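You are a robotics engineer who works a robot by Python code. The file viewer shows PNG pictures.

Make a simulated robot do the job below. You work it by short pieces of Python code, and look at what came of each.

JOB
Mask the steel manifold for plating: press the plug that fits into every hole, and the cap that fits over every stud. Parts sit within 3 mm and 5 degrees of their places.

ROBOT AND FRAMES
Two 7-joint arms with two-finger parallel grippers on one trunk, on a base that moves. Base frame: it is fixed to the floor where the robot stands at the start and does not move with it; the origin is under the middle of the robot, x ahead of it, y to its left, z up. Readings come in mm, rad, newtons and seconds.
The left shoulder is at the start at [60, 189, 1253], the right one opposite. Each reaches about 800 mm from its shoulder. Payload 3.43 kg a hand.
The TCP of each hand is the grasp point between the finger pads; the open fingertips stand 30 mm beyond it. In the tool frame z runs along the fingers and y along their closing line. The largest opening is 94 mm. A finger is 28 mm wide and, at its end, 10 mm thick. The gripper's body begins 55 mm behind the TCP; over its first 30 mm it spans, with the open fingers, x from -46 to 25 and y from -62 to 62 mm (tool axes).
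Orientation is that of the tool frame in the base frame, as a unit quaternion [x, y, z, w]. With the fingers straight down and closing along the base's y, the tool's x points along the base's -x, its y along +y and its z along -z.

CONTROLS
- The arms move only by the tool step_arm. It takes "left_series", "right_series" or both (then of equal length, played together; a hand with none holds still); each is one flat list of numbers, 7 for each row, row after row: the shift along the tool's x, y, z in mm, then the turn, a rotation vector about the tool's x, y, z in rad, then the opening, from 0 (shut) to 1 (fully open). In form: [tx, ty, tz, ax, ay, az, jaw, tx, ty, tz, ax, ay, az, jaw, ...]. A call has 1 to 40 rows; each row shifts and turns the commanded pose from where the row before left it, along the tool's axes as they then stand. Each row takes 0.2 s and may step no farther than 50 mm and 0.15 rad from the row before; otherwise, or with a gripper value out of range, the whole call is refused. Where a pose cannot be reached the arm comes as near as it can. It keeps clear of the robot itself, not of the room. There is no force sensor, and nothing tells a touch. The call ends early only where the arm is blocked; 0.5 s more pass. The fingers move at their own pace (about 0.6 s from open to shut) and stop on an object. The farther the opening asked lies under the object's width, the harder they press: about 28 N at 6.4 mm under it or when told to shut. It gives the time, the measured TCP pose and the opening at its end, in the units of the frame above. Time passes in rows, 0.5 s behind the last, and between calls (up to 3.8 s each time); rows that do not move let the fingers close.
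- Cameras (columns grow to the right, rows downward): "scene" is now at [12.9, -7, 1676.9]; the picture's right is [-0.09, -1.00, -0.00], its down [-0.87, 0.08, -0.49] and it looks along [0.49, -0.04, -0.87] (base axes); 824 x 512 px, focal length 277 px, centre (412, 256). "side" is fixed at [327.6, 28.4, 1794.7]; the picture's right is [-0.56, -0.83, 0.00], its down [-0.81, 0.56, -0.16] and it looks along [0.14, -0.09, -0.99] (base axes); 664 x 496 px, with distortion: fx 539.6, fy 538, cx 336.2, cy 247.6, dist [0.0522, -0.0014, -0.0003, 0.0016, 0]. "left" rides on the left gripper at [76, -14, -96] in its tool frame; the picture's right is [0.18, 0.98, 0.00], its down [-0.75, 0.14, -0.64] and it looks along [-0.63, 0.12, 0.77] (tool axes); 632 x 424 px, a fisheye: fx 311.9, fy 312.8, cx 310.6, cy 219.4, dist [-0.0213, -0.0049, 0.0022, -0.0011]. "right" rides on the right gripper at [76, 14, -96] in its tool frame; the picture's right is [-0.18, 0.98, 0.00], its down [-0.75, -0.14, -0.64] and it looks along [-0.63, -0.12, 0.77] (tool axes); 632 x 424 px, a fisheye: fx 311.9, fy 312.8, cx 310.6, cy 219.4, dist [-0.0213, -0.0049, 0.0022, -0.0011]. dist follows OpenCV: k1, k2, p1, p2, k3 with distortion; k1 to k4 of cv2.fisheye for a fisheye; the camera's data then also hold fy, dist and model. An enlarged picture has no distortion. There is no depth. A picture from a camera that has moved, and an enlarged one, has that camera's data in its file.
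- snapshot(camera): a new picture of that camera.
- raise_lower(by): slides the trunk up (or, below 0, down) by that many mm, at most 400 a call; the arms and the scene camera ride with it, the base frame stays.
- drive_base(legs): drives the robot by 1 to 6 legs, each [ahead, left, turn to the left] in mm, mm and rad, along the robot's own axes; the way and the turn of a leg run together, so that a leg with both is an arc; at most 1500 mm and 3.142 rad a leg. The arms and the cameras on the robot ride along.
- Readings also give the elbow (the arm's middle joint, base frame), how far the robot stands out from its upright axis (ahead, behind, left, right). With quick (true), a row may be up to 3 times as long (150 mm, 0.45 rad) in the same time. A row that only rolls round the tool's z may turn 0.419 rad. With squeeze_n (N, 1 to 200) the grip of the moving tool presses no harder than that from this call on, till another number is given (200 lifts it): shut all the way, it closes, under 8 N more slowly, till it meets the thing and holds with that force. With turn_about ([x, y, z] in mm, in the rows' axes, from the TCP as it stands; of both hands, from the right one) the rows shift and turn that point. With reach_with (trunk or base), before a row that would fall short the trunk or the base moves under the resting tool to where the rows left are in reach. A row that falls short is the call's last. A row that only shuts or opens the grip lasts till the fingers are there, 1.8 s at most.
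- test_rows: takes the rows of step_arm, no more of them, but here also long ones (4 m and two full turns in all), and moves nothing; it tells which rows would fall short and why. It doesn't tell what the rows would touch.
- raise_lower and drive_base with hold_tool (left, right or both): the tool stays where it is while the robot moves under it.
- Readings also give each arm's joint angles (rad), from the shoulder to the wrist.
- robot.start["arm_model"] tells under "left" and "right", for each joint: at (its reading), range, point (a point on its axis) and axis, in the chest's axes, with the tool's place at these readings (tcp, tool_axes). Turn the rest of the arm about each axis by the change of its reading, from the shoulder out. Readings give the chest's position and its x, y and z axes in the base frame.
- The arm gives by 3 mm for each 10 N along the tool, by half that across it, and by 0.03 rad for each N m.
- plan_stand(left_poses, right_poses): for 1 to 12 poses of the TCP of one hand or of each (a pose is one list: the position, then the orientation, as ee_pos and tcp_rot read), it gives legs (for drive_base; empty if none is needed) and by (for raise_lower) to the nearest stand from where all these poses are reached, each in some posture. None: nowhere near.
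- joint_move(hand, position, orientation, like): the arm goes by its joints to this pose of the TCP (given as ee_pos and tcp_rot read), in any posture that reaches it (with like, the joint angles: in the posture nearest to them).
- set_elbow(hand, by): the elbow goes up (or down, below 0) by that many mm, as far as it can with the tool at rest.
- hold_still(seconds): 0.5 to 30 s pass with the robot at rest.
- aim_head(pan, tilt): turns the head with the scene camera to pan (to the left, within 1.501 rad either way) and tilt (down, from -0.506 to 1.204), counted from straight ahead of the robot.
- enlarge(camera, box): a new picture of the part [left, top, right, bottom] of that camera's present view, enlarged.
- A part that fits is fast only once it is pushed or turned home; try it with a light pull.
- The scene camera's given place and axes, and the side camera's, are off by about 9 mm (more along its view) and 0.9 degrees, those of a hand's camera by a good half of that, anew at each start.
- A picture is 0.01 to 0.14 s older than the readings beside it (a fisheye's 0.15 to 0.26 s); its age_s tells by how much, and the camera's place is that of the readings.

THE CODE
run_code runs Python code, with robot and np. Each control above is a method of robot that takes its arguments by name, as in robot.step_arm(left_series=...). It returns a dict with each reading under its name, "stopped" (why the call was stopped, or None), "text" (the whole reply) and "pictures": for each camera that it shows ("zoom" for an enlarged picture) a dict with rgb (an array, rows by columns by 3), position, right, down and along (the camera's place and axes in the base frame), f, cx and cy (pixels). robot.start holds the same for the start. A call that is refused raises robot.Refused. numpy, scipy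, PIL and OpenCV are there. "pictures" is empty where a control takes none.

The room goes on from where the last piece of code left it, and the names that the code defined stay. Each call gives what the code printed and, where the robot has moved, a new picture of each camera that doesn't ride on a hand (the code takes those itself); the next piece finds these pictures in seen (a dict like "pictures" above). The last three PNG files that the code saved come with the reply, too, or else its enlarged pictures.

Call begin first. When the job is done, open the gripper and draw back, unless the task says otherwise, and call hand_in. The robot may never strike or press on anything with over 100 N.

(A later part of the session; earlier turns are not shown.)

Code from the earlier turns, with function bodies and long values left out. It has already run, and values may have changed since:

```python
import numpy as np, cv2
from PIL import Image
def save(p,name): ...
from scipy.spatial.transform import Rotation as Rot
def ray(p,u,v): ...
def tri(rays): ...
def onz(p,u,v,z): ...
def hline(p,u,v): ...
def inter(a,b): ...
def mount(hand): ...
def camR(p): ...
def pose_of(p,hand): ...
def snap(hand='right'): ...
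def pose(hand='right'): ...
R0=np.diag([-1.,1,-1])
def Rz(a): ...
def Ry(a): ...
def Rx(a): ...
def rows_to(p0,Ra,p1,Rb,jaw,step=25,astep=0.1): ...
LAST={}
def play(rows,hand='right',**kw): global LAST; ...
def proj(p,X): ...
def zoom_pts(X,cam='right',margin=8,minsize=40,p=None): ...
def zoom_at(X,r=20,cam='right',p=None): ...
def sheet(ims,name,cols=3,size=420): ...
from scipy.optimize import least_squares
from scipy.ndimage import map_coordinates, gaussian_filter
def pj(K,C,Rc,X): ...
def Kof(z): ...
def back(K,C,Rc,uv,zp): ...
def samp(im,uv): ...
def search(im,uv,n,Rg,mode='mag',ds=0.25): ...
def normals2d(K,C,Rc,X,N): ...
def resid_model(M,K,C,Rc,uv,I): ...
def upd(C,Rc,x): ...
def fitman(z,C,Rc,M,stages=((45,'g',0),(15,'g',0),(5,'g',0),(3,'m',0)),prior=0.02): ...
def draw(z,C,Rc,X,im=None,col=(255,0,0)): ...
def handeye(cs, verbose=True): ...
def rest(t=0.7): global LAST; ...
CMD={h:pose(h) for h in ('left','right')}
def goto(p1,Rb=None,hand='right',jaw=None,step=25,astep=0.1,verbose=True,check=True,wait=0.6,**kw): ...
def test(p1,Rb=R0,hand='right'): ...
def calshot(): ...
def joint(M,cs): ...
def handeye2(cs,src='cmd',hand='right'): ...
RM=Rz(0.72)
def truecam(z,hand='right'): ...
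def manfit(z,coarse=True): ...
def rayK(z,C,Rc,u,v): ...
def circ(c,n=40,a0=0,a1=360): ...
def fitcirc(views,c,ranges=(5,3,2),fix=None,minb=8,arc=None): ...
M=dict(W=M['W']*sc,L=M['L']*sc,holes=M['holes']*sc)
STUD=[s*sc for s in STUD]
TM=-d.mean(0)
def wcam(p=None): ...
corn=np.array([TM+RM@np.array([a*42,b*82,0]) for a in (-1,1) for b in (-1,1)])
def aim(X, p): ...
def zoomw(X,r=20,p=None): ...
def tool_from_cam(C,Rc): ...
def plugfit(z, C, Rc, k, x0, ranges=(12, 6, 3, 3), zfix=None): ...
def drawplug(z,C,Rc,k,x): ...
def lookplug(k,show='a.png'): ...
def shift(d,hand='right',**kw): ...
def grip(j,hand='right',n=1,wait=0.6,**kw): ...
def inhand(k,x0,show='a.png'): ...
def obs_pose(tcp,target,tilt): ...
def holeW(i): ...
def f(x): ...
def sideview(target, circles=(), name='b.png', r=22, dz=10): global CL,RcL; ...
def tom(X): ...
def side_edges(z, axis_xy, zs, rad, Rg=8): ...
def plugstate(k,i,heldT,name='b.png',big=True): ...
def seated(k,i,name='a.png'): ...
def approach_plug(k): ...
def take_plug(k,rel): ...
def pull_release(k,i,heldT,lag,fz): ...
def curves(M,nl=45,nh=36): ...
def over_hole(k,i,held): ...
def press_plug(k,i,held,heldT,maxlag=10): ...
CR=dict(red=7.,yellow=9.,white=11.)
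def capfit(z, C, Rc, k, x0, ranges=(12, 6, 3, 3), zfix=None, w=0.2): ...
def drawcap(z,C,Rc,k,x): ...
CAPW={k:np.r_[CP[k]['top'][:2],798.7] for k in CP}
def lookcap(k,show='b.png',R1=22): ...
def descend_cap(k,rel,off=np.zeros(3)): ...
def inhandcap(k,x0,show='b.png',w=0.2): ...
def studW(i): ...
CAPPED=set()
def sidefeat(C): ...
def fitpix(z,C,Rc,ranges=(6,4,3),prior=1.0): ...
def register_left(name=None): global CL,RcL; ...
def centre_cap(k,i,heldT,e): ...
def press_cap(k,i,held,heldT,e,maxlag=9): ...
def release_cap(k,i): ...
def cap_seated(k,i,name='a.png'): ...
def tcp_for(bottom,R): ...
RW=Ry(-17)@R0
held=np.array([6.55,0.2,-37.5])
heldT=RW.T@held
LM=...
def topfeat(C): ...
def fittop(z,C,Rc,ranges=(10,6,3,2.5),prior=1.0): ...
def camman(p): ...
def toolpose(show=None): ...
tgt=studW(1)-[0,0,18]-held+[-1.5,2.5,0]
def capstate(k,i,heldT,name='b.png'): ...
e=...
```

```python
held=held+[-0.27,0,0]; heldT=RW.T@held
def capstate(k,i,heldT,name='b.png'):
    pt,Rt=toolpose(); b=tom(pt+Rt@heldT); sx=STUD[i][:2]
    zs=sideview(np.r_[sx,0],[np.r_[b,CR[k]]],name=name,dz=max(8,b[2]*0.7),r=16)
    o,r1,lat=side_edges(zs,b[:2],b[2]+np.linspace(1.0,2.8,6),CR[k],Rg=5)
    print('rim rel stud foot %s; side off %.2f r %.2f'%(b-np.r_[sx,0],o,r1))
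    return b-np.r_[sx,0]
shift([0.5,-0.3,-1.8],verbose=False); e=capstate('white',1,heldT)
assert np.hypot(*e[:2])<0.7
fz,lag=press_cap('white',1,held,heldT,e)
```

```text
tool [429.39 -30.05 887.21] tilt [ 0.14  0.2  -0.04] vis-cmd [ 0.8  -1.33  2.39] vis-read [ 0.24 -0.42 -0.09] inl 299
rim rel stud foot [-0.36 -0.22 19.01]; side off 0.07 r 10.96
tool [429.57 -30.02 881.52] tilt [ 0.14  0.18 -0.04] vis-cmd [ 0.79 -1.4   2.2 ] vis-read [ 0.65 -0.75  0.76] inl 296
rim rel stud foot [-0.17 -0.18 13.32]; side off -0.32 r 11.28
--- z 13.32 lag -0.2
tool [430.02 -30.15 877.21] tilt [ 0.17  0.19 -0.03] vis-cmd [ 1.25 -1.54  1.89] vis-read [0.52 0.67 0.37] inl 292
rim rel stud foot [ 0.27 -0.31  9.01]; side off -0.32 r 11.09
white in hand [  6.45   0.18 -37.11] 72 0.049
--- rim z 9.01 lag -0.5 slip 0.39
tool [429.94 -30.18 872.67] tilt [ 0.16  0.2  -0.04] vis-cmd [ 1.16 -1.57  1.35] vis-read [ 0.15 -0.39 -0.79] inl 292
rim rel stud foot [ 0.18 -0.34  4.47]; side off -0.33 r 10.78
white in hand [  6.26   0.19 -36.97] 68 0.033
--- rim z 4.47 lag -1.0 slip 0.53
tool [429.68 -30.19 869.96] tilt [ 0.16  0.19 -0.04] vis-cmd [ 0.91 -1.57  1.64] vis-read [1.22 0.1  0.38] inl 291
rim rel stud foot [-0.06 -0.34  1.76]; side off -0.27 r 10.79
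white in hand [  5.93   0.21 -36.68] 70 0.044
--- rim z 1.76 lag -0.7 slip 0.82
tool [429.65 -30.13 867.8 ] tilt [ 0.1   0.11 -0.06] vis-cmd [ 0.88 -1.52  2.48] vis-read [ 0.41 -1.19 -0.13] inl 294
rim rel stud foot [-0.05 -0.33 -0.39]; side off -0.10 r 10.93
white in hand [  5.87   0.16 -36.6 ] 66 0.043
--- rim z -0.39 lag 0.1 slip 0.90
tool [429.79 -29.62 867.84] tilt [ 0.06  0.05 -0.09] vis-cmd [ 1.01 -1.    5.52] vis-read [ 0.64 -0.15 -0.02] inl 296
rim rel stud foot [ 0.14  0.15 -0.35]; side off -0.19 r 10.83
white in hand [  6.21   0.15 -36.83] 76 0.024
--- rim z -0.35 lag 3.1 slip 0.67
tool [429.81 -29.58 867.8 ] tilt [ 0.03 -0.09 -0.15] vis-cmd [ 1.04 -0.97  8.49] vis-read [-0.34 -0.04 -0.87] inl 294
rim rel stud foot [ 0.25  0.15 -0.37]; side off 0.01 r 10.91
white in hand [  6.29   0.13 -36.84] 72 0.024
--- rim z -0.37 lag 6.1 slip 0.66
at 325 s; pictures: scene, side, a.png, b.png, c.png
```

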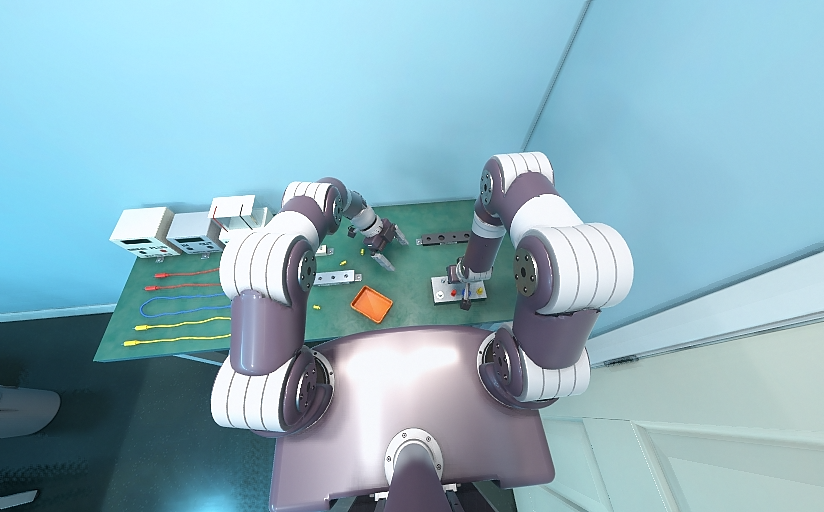

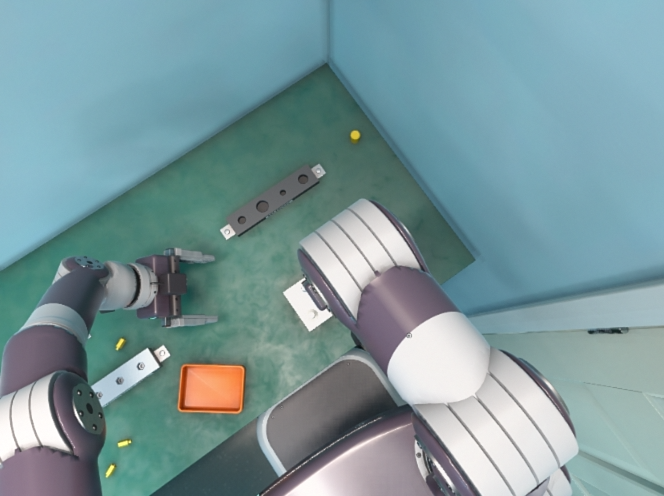

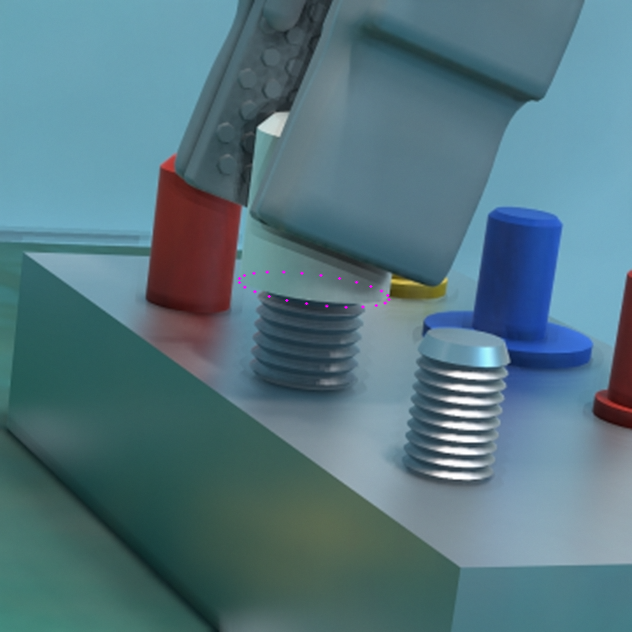

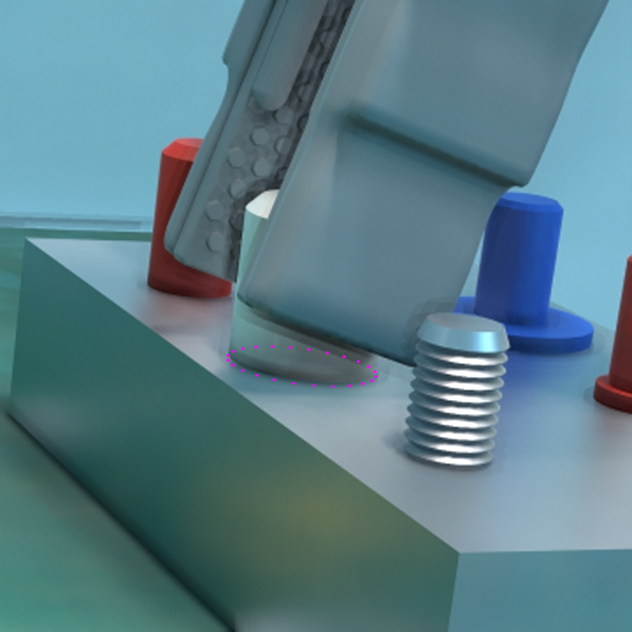

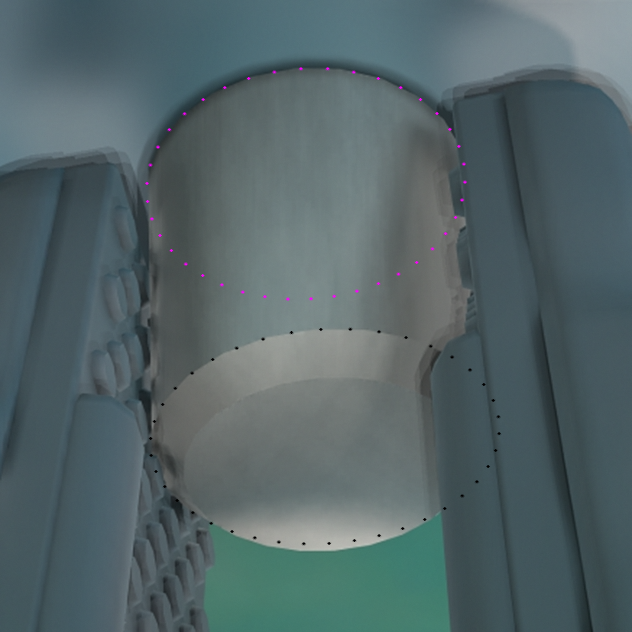

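```python
def cap_seated(k,i,name='a.png'):
    p=snap(); zm,C,Rc,n=camman(p)
    g=np.r_[STUD[i][:2],0]; z=zoomw(TM+RM@g+[0,0,11],20,p)
    x,n,m=capfit(z,C,Rc,k,g,ranges=(8,5,3,3)); print(k,'cap seat',x-g,n,m)
    if name: sideview(g,[],name=name,dz=8,r=16)
    return x
def pull_cap(k,i,heldT,fz,lag):
    shift([0,0,lag+2.5],step=2,verbose=False); e=capstate(k,i,heldT,'b.png'); print('pull: rose by %.2f'%(e[2]-fz)); return e[2]-fz
rise=pull_cap('white',1,heldT,fz,lag); inhandcap('white',held,None,w=0.03)
assert rise<0.7
release_cap('white',1)
```

```text
tool [430.01 -30.03 870.93] tilt [ 0.15  0.19 -0.04] vis-cmd [ 1.23 -1.42  2.98] vis-read [ 0.13  0.48 -0.43] inl 289
rim rel stud foot [ 0.26 -0.2   2.73]; side off -0.02 r 10.79
pull: rose by 3.09
white in hand [  6.03   0.23 -36.74] 74 0.025
Traceback (most recent call last):
  File "code57", line 10, in <module>
    assert rise<0.7
           ^^^^^^^^
AssertionError
at 327 s; pictures: scene, side, b.png
```

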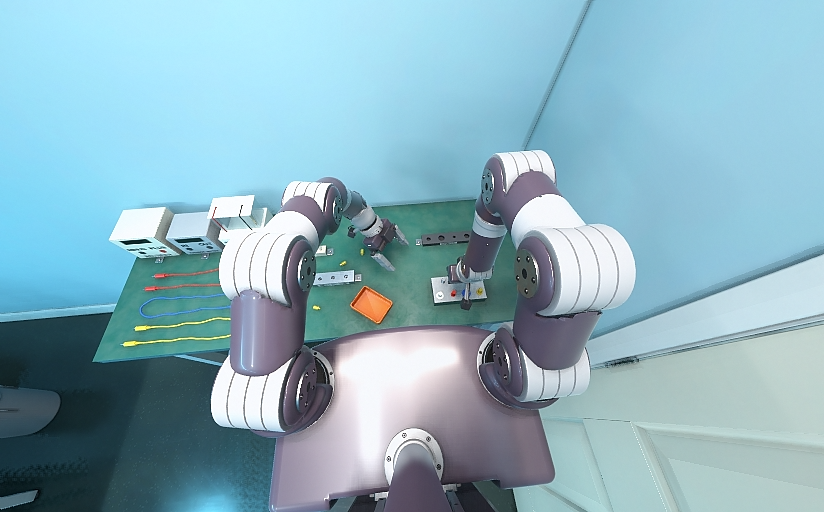

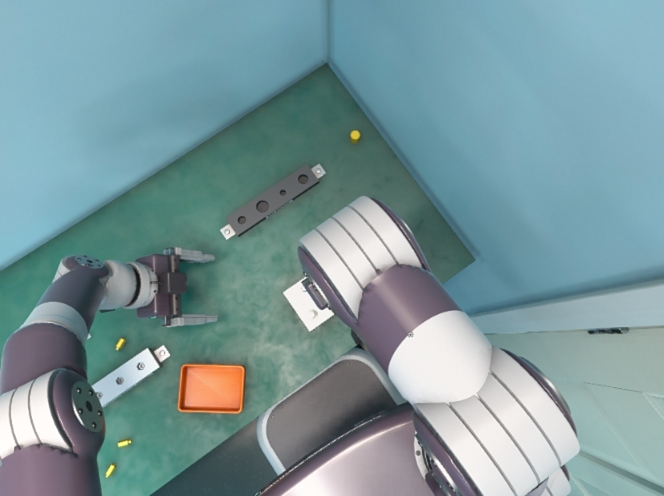

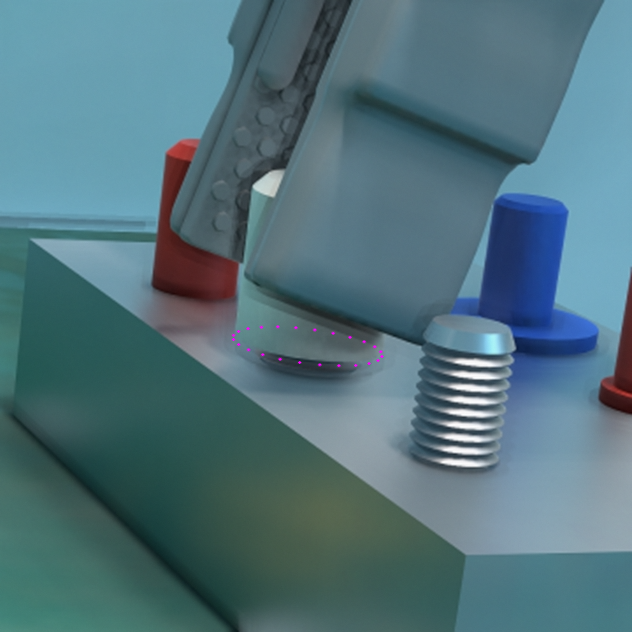

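```python
import io,contextlib
def quiet(heldT,i):
    with contextlib.redirect_stdout(io.StringIO()): pt,Rt=toolpose()
    b=tom(pt+Rt@heldT)-np.r_[STUD[i][:2],0]; print('rim',b,'vis-cmd z %.2f'%(pt[2]-CMD['right'][0][2]),'tilt',np.degrees(Rot.from_matrix(Rt@CMD['right'][1].T).as_rotvec())); return b,pt[2]-CMD['right'][0][2]
for dz in (-2,-1,-1,-1,-1,-1,-2,-2):
    shift([0,0,dz],verbose=False); b,l=quiet(heldT,1)
print('ease off')
for dz in (4,2,1.5,1,0.8):
    if l-dz<0.6: break
    shift([0,0,dz],step=1,verbose=False); b,l=quiet(heldT,1)
    if b[2]>0.4: break
e=capstate('white',1,heldT,'a.png')
```

```text
rim [ 0.19 -0.24  0.9 ] vis-cmd z 3.15 tilt [ 0.15  0.18 -0.03]
rim [ 0.03 -0.26 -0.24] vis-cmd z 3.01 tilt [ 0.16  0.2  -0.03]
rim [ 0.05 -0.25 -0.43] vis-cmd z 3.82 tilt [ 0.12  0.12 -0.03]
rim [ 0.02 -0.23 -0.51] vis-cmd z 4.73 tilt [ 0.09  0.08 -0.05]
rim [ 0.08 -0.23 -0.54] vis-cmd z 5.71 tilt [ 0.08  0.16 -0.05]
rim [ 0.15 -0.22 -0.56] vis-cmd z 6.68 tilt [ 0.06 -0.01 -0.06]
rim [ 0.28 -0.17 -0.58] vis-cmd z 8.63 tilt [ 0.01 -0.18 -0.09]
rim [ 0.48 -0.1  -0.68] vis-cmd z 10.50 tilt [-0.02 -0.48 -0.11]
ease off
rim [ 0.54 -0.02 -0.55] vis-cmd z 6.67 tilt [ 0.08 -0.11 -0.07]
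rim [ 0.56 -0.02 -0.53] vis-cmd z 4.69 tilt [ 0.11 -0.06 -0.06]
rim [ 0.48 -0.05 -0.52] vis-cmd z 3.23 tilt [ 0.14  0.1  -0.03]
rim [ 0.3  -0.18 -0.27] vis-cmd z 2.48 tilt [ 0.15  0.2  -0.04]
rim [ 0.24 -0.24 -0.04] vis-cmd z 1.91 tilt [ 0.15  0.18 -0.03]
tool [429.98 -30.07 868.15] tilt [ 0.15  0.19 -0.03] vis-cmd [ 1.2  -1.46  1.91] vis-read [ 0.52 -0.03 -1.25] inl 296
rim rel stud foot [ 0.23 -0.23 -0.04]; side off 0.02 r 10.92
at 341 s; pictures: scene, side, a.png
```

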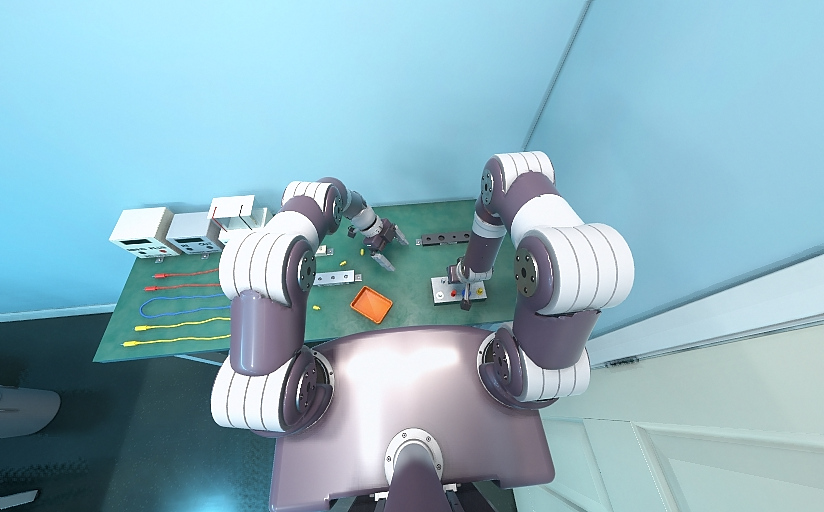

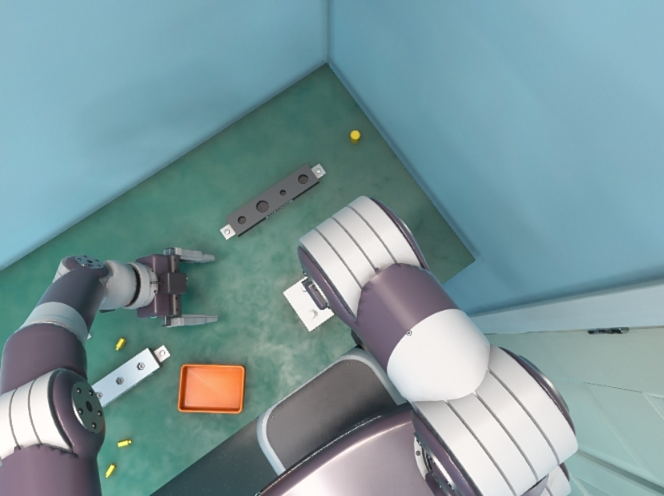

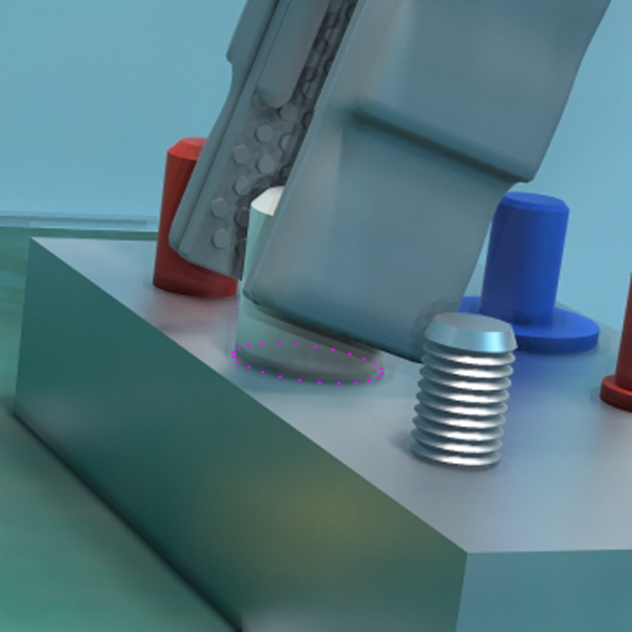

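```python
shift([0,0,8],step=2,verbose=False); b,l=quiet(heldT,1)
shift([0,0,16],step=3,verbose=False); b,l=quiet(heldT,1)
rest(1.0)
shift(RM@(-b*[0.5,0.5,0]+[0,0,19.8-b[2]]),step=2,verbose=False); e=capstate('white',1,heldT,'a.png')
assert np.hypot(*e[:2])<0.7
shift([0,0,-6],step=2,verbose=False); b,l=quiet(heldT,1)
assert b[2]<15.5
shift([0,0,-(b[2]-2)],step=2,verbose=False); b,l0=quiet(heldT,1)
for dz in (-2,-1.5,-1.5,-1.5,-1.5):
    shift([0,0,dz],verbose=False); b,l=quiet(heldT,1)
e=capstate('white',1,heldT,'b.png')
```

```text
rim [ 0.04 -0.27  8.59] vis-cmd z 2.55 tilt [ 0.16  0.17 -0.03]
rim [ 0.67 -0.81 24.66] vis-cmd z 2.61 tilt [ 0.14  0.17 -0.04]
tool [429.   -29.94 888.05] tilt [ 0.13  0.18 -0.04] vis-cmd [ 0.56 -1.72  2.66] vis-read [ 0.38 -0.27 -0.52] inl 299
rim rel stud foot [-0.74 -0.1  19.85]; side off 0.18 r 10.93
Traceback (most recent call last):
  File "code59", line 5, in <module>
    assert np.hypot(*e[:2])<0.7
           ^^^^^^^^^^^^^^^^^^^^
AssertionError
at 348 s; pictures: scene, side, a.png
```

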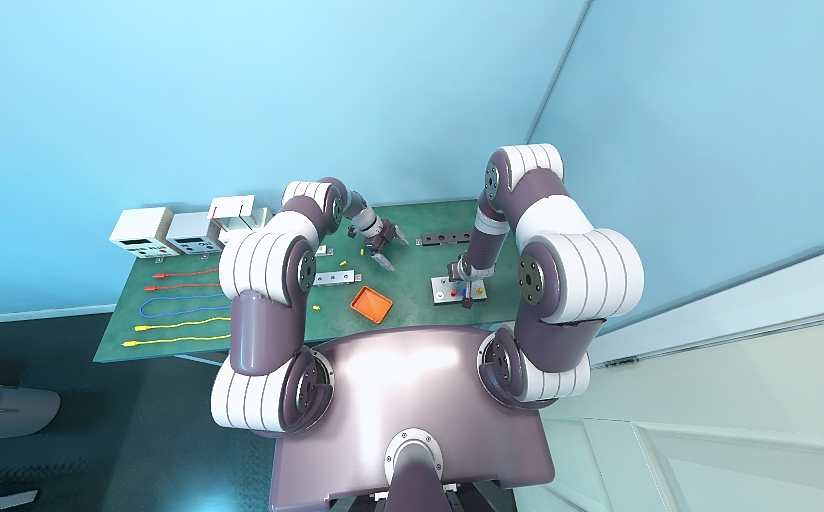

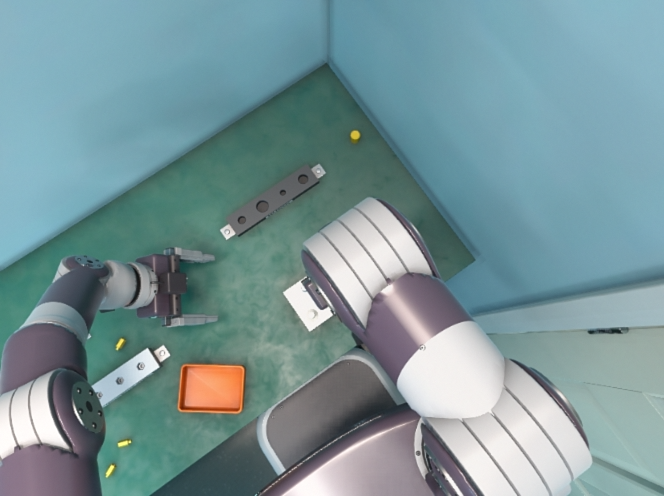

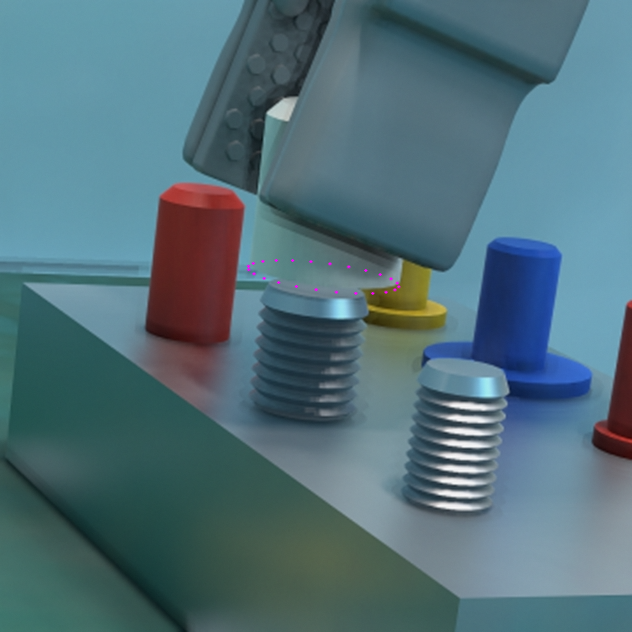

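```python
shift([0.6,0,-1.0],verbose=False); e=capstate('white',1,heldT,'a.png')
assert np.hypot(*e[:2])<0.7
shift([0,0,-5],step=2,verbose=False); b,l=quiet(heldT,1)
assert b[2]<15.5
shift([0,0,-(b[2]-2)],step=2,verbose=False); b,l0=quiet(heldT,1)
for dz in (-2,-1.5,-1.5,-1.5,-1.5):
    shift([0,0,dz],verbose=False); b,l=quiet(heldT,1)
e=capstate('white',1,heldT,'b.png')
```

```text
tool [429.85 -30.16 887.2 ] tilt [ 0.14  0.19 -0.04] vis-cmd [ 0.82 -1.95  2.81] vis-read [-0.52 -1.2   0.67] inl 297
rim rel stud foot [ 0.11 -0.34 19.  ]; side off -0.24 r 11.32
rim [ 0.32 -0.12 13.82] vis-cmd z 2.63 tilt [ 0.14  0.16 -0.03]
rim [-0.1  -0.25  1.98] vis-cmd z 2.60 tilt [ 0.16  0.16 -0.04]
rim [ 0.41 -0.24  0.27] vis-cmd z 2.90 tilt [ 0.17  0.19 -0.03]
rim [ 0.41  0.56 -0.43] vis-cmd z 3.69 tilt [ 0.14  0.17 -0.05]
rim [ 0.45  0.55 -0.55] vis-cmd z 5.06 tilt [ 0.14  0.01 -0.03]
rim [ 0.4   0.43 -0.54] vis-cmd z 6.55 tilt [ 0.04 -0.13 -0.08]
rim [ 0.39  0.36 -0.55] vis-cmd z 8.04 tilt [-0.02 -0.13 -0.11]
tool [429.92 -29.35 867.61] tilt [-0.03 -0.13 -0.11] vis-cmd [ 0.89 -1.13  8.04] vis-read [-0.62 -0.16 -0.1 ] inl 292
rim rel stud foot [ 0.39  0.36 -0.56]; side off 0.08 r 10.79
at 358 s; pictures: scene, side, a.png, b.png
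```

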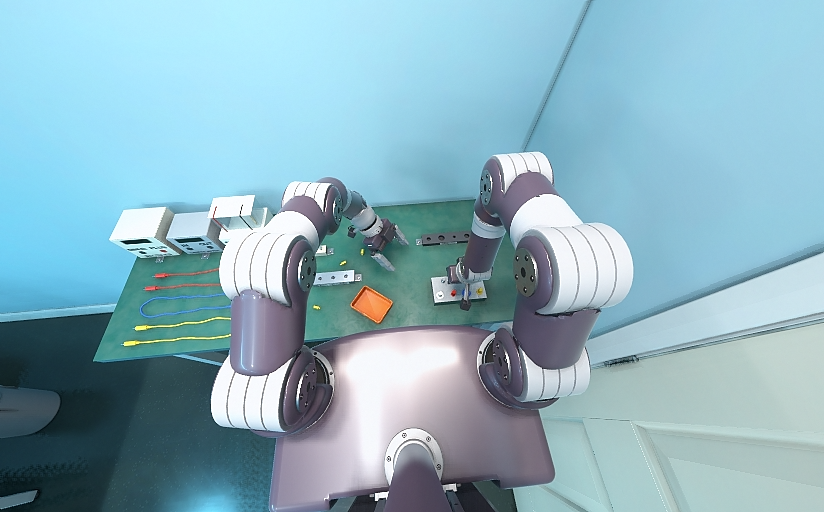

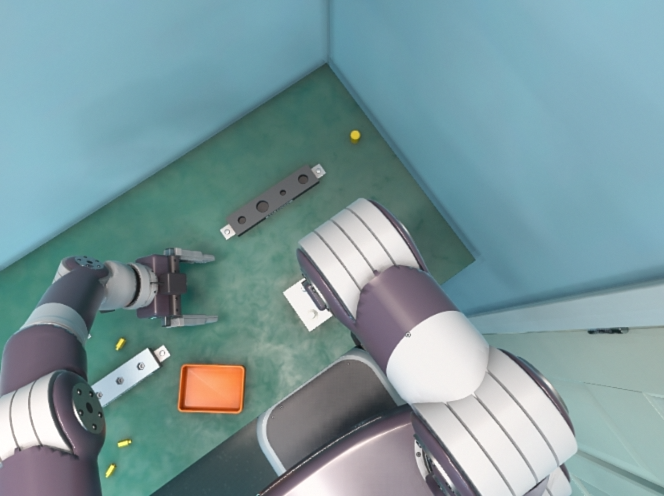

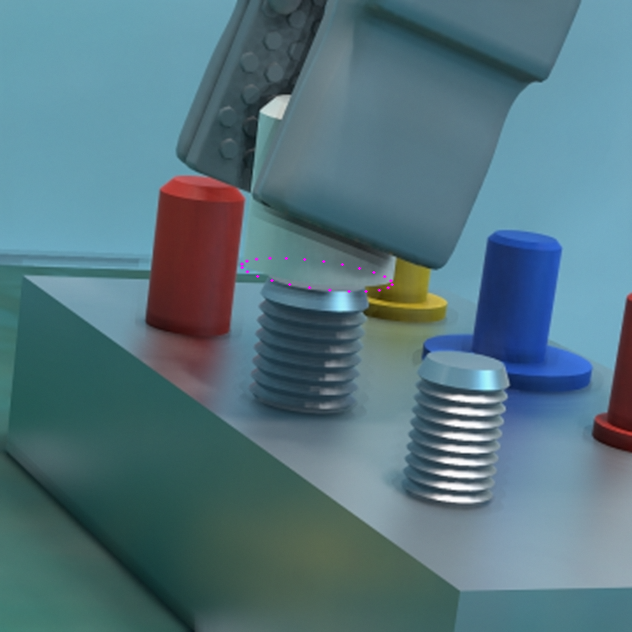

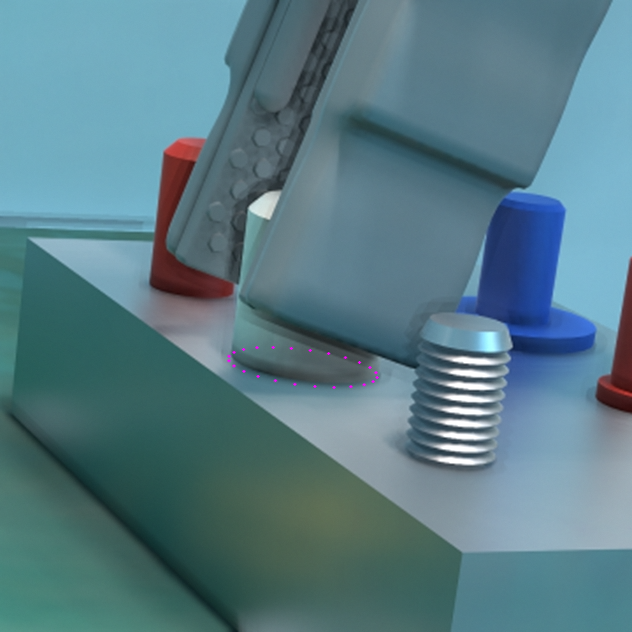

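```python
for dz in (3,2,0.7,0.7,0.6):
    shift([0,0,dz],step=1,verbose=False); b,l=quiet(heldT,1)
    if b[2]>0.3: break
```

```text
rim [ 0.25  0.06 -0.45] vis-cmd z 5.15 tilt [-0.13 -0.1  -0.1 ]
rim [ 0.21  0.04 -0.46] vis-cmd z 3.16 tilt [-0.13  0.07 -0.07]
rim [ 0.19  0.04 -0.42] vis-cmd z 2.50 tilt [-0.1   0.09 -0.08]
rim [ 0.13  0.04 -0.39] vis-cmd z 1.84 tilt [-0.11  0.16 -0.04]
rim [ 0.1   0.1  -0.33] vis-cmd z 1.31 tilt [-0.03  0.31 -0.07]
at 363 s; pictures: scene, side, 1678_zoom.png, 1684_zoom.png, 1690_zoom.png
```

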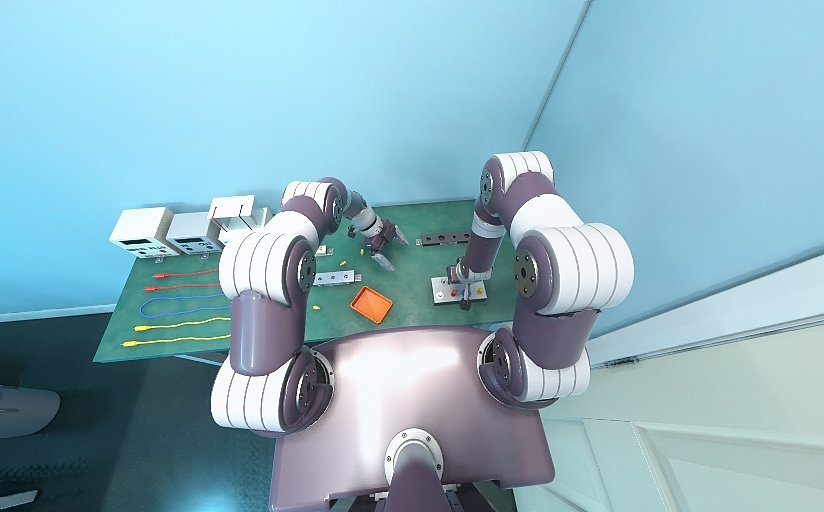

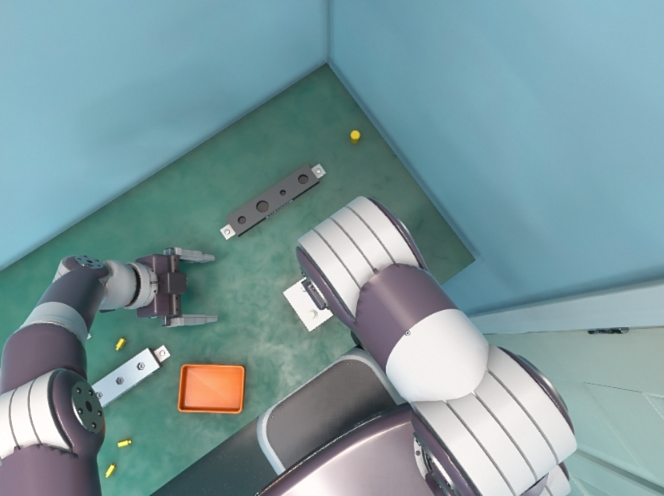

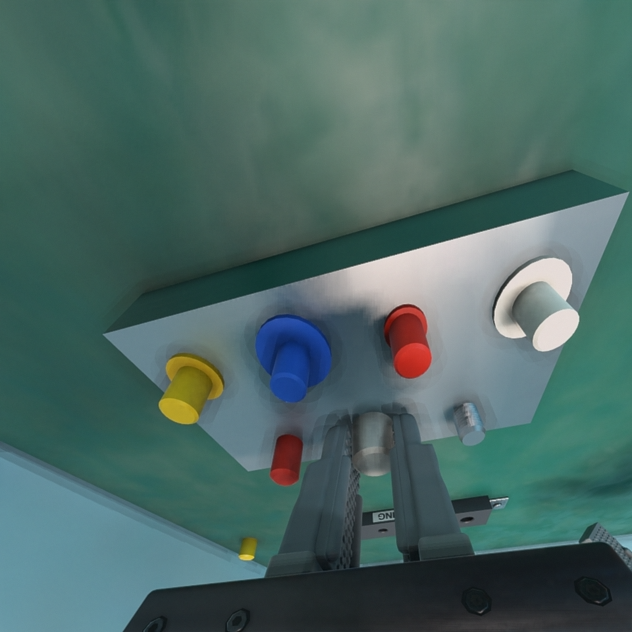

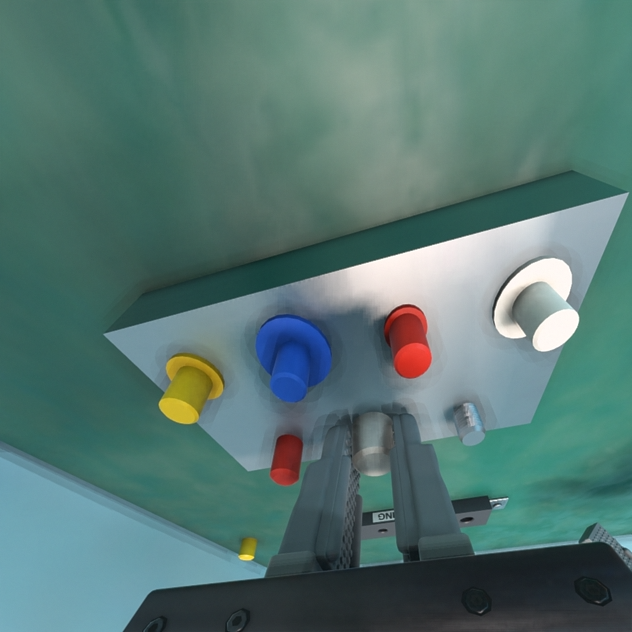

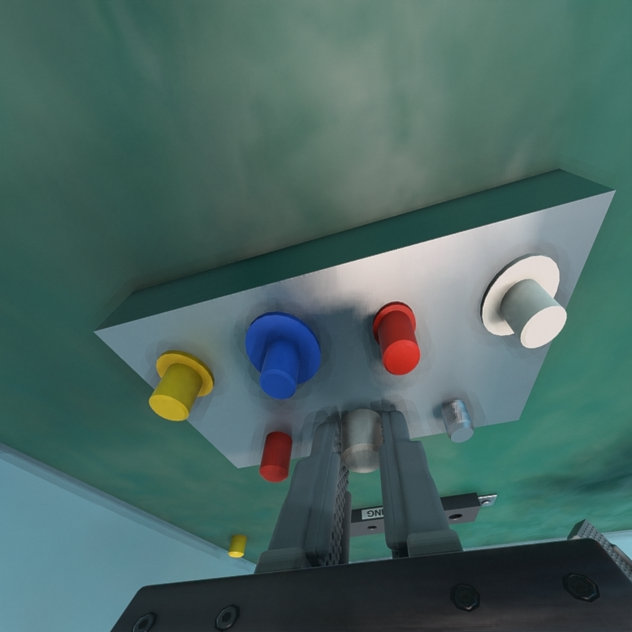

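```python
for dz in (0.4,0.4):
    shift([0,0,dz],step=1,verbose=False); b,l=quiet(heldT,1)
    if b[2]>0.3: break
rest(1.5); b,l=quiet(heldT,1); e=capstate('white',1,heldT,'a.png')
```

```text
rim [ 0.11  0.09 -0.28] vis-cmd z 0.96 tilt [-0.03  0.29 -0.02]
rim [ 0.11  0.09 -0.23] vis-cmd z 0.61 tilt [-0.04  0.29 -0.05]
rim [ 0.1   0.1  -0.16] vis-cmd z 0.68 tilt [-0.02  0.29 -0.07]
tool [429.92 -29.62 868.04] tilt [-0.02  0.3  -0.07] vis-cmd [ 0.88 -1.41  0.67] vis-read [-0.42  0.55 -0.04] inl 293
rim rel stud foot [ 0.11  0.1  -0.17]; side off -0.09 r 10.90
at 367 s; pictures: scene, side, a.png
```

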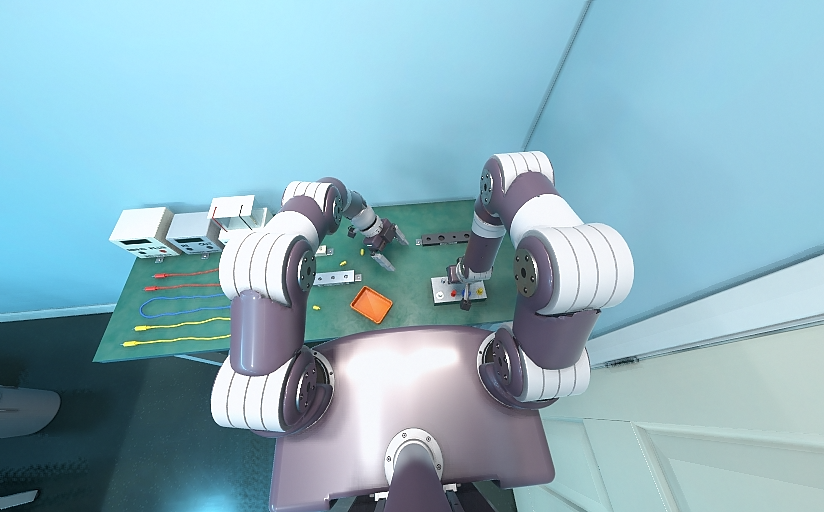

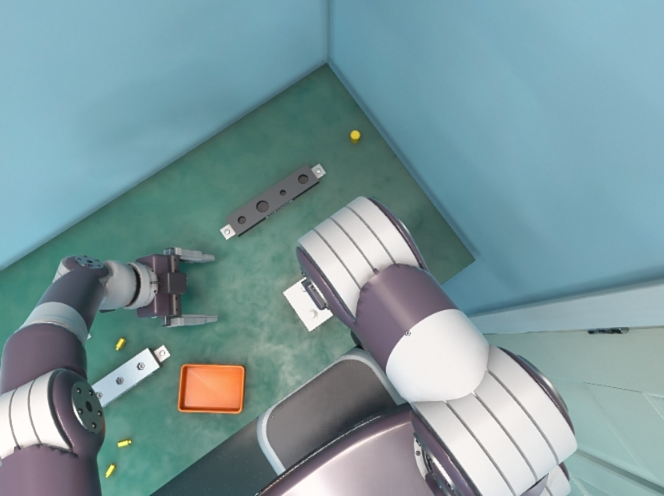

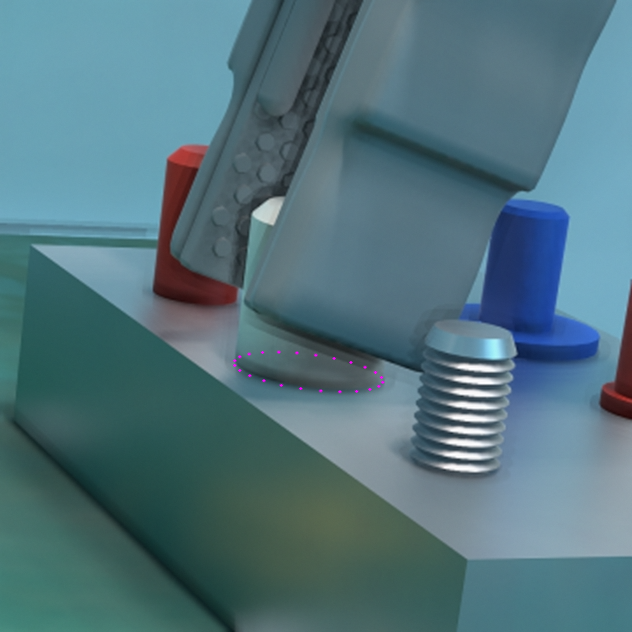

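```python
shift([0,0,-5.5],step=1.5,verbose=False); b,l=quiet(heldT,1)
shift([0,0,2.5],step=1.5,verbose=False); b,l=quiet(heldT,1)
grip(33/94,n=2); shift([0,0,25],step=8,verbose=False); shift([0,0,32],step=15,verbose=False)
cap_seated('white',1); cap_seated('red',0,None)
RY=Rz(-90)@Ry(-15)@R0
t=tcp_for(CAPW['yellow'],RY); print(t)
goto((560,-90,950),RW,jaw=38/94,verbose=False)
print(test(t+[0,60,100],RY))
```

```text
rim [ 0.18  0.1  -0.18] vis-cmd z 6.13 tilt [-0.09  0.05 -0.09]
rim [ 0.21  0.09 -0.18] vis-cmd z 3.64 tilt [-0.08  0.07 -0.03]
width 33.4
white cap seat [ 0.35  0.08 -0.14] 96 0.027
red cap seat [0.2  0.02 0.08] 99 0.017
[ 628.09 -220.67  835.95]
every row is in reach
at 377 s; pictures: scene, side, a.png
```

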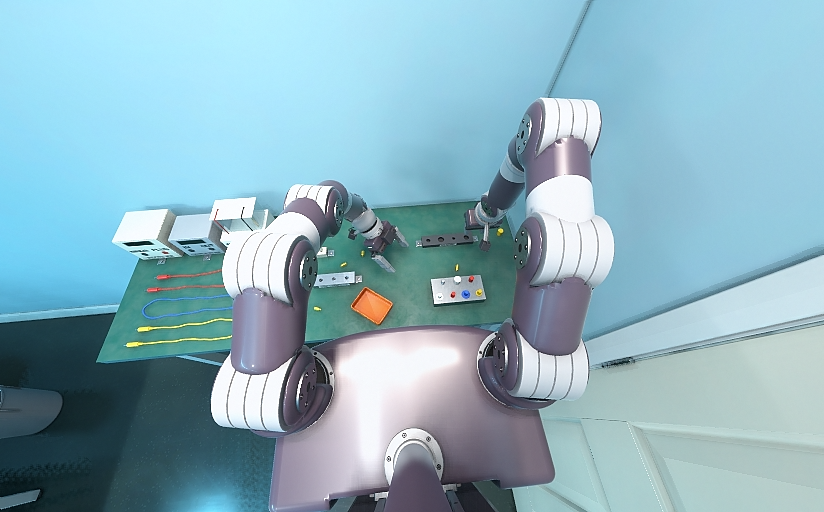

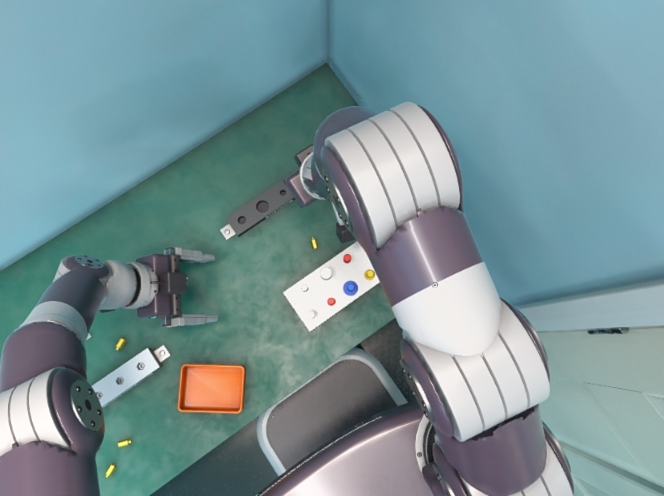

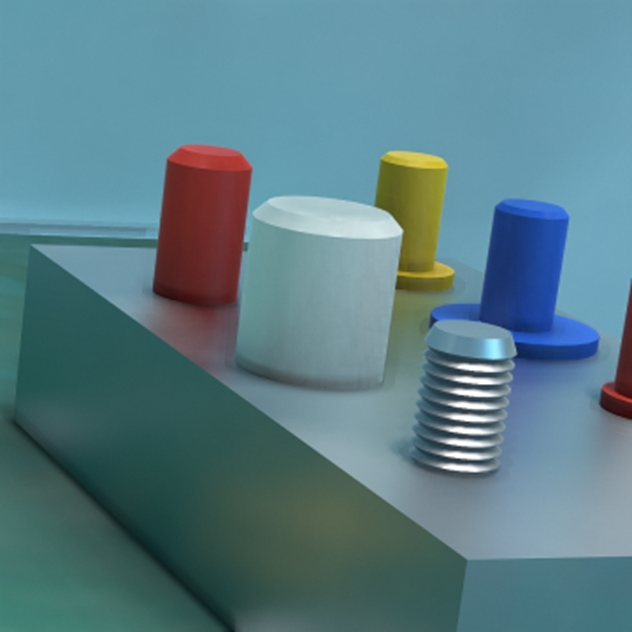

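```python
goto(t+[0,70,100],RY); print(LAST['stands out'],LAST['right_joint angles'],LAST['right_elbow'])
goto(t+[0,25,65],RY,step=12); print(LAST['stands out'],'-> y',LAST['robot x, y, heading'][1]-LAST['stands out'][3])
rel=lookcap('yellow',R1=25); save(snap(),'c.png')
```

```text
right cmd [ 628.09 -150.67  935.95] cam-cmd [ 3.23 -0.01  4.11] [0.24 0.14 0.12] read-cmd [ 3.51 -1.03  4.95] w 38.5
[600.0, 244.0, 264.0, 336.0] [0.133, 0.876, 0.632, 0.873, -0.377, 0.764, 1.716] [420.6, -73.9, 1313.1]
right cmd [ 628.09 -195.67  900.95] cam-cmd [ 3.07 -0.56  2.13] [ 0.25  0.27 -0.06] read-cmd [ 2.91 -1.63  4.35] w 38.5
[600.0, 244.0, 263.0, 382.0] -> y -232.8
yellow world [ 626.7  -225.23  798.3 ] 101 0.018 rel to TCP (world axes) [  -4.45  -29.01 -104.79] cam-cmd [ 3.07 -0.56  2.13]
at 384 s; pictures: scene, side, b.png, c.png
```

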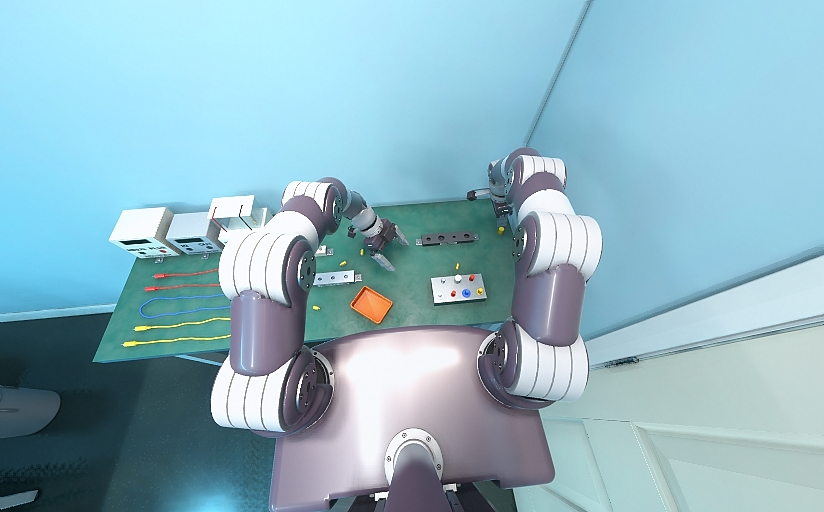

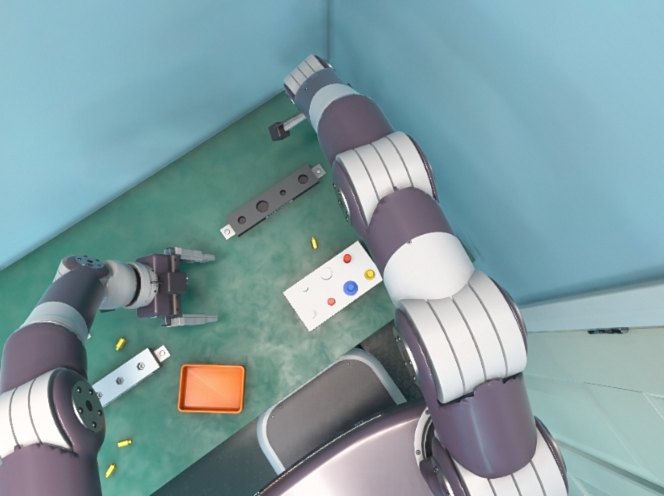

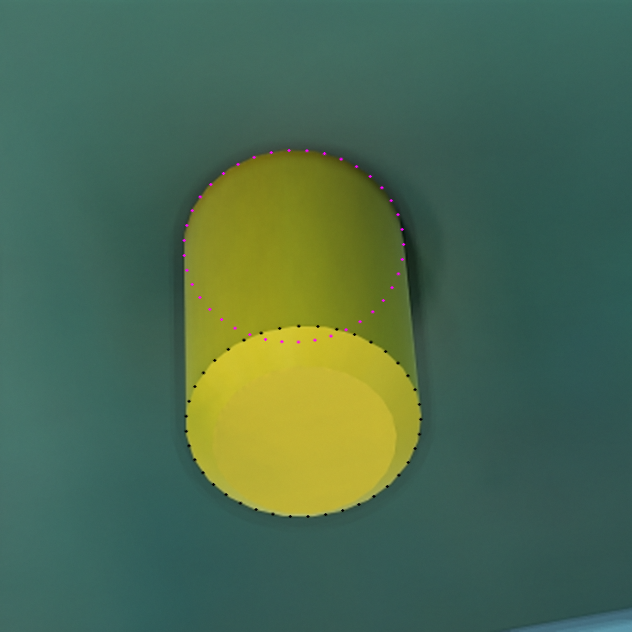

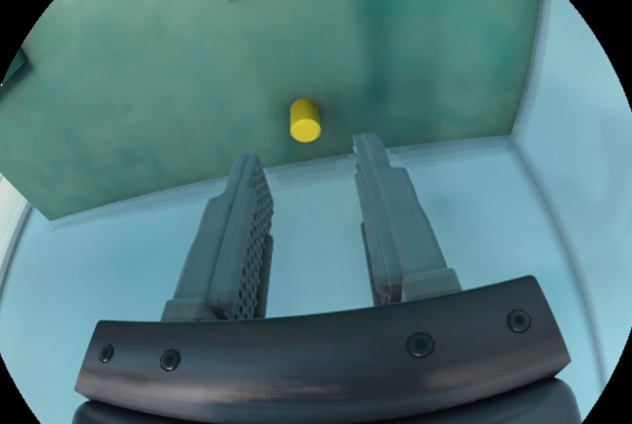

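```python
CAPW['yellow']=np.array([626.9,-225.4,798.7])
off=RY@[0,0,22.]-[0,0,16.5]+[0,0,36]; print(off)
shift(rel-off-[0,0,-80],step=10,verbose=False); rel=lookcap('yellow',None); print('-> y',LAST['robot x, y, heading'][1]-LAST['stands out'][3])
rel=descend_cap('yellow',rel,off)
d=rel-off+[0,0,36]; print(d,'-> y',LAST['robot x, y, heading'][1]-LAST['stands out'][3])
assert np.hypot(*d[:2])<1.8 and abs(d[2])<2
grip(23/94); r=grip(0,n=2)
held=inhandcap('yellow',rel*[0,1,1],'b.png')
shift([0,0,15],step=5,verbose=False); shift([0,40,80],step=20,verbose=False)
held=inhandcap('yellow',held,'c.png')
```

```text
[ 0.   -5.69 -1.75]
yellow world [ 626.09 -225.89  799.42] 99 0.017 rel to TCP (world axes) [ -0.19  -6.2  -82.52] cam-cmd [ 2.65 -0.7   4.02]
-> y -255.8
yellow world [ 626.75 -225.73  799.24] 99 0.019 rel to TCP (world axes) [  0.55  -5.81 -61.83] cam-cmd [ 2.76 -0.43  3.93]
yellow world [ 626.04 -226.01  798.05] 94 0.021 rel to TCP (world axes) [ -0.24  -6.43 -46.16] cam-cmd [ 2.45 -0.01  3.15]
yellow world [ 626.55 -224.93  799.27] 89 0.021 rel to TCP (world axes) [  0.9   -5.29 -36.81] cam-cmd [1.98 0.45 3.42]
[0.9  0.4  0.94] -> y -256.8
width 23.3
width 16.9
yellow in hand [ -0.12  -6.43 -36.67] 39 0.045
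yellow in hand [  0.25  -5.76 -35.76] 68 0.029
at 398 s; pictures: scene, side, a.png, b.png, c.png
```

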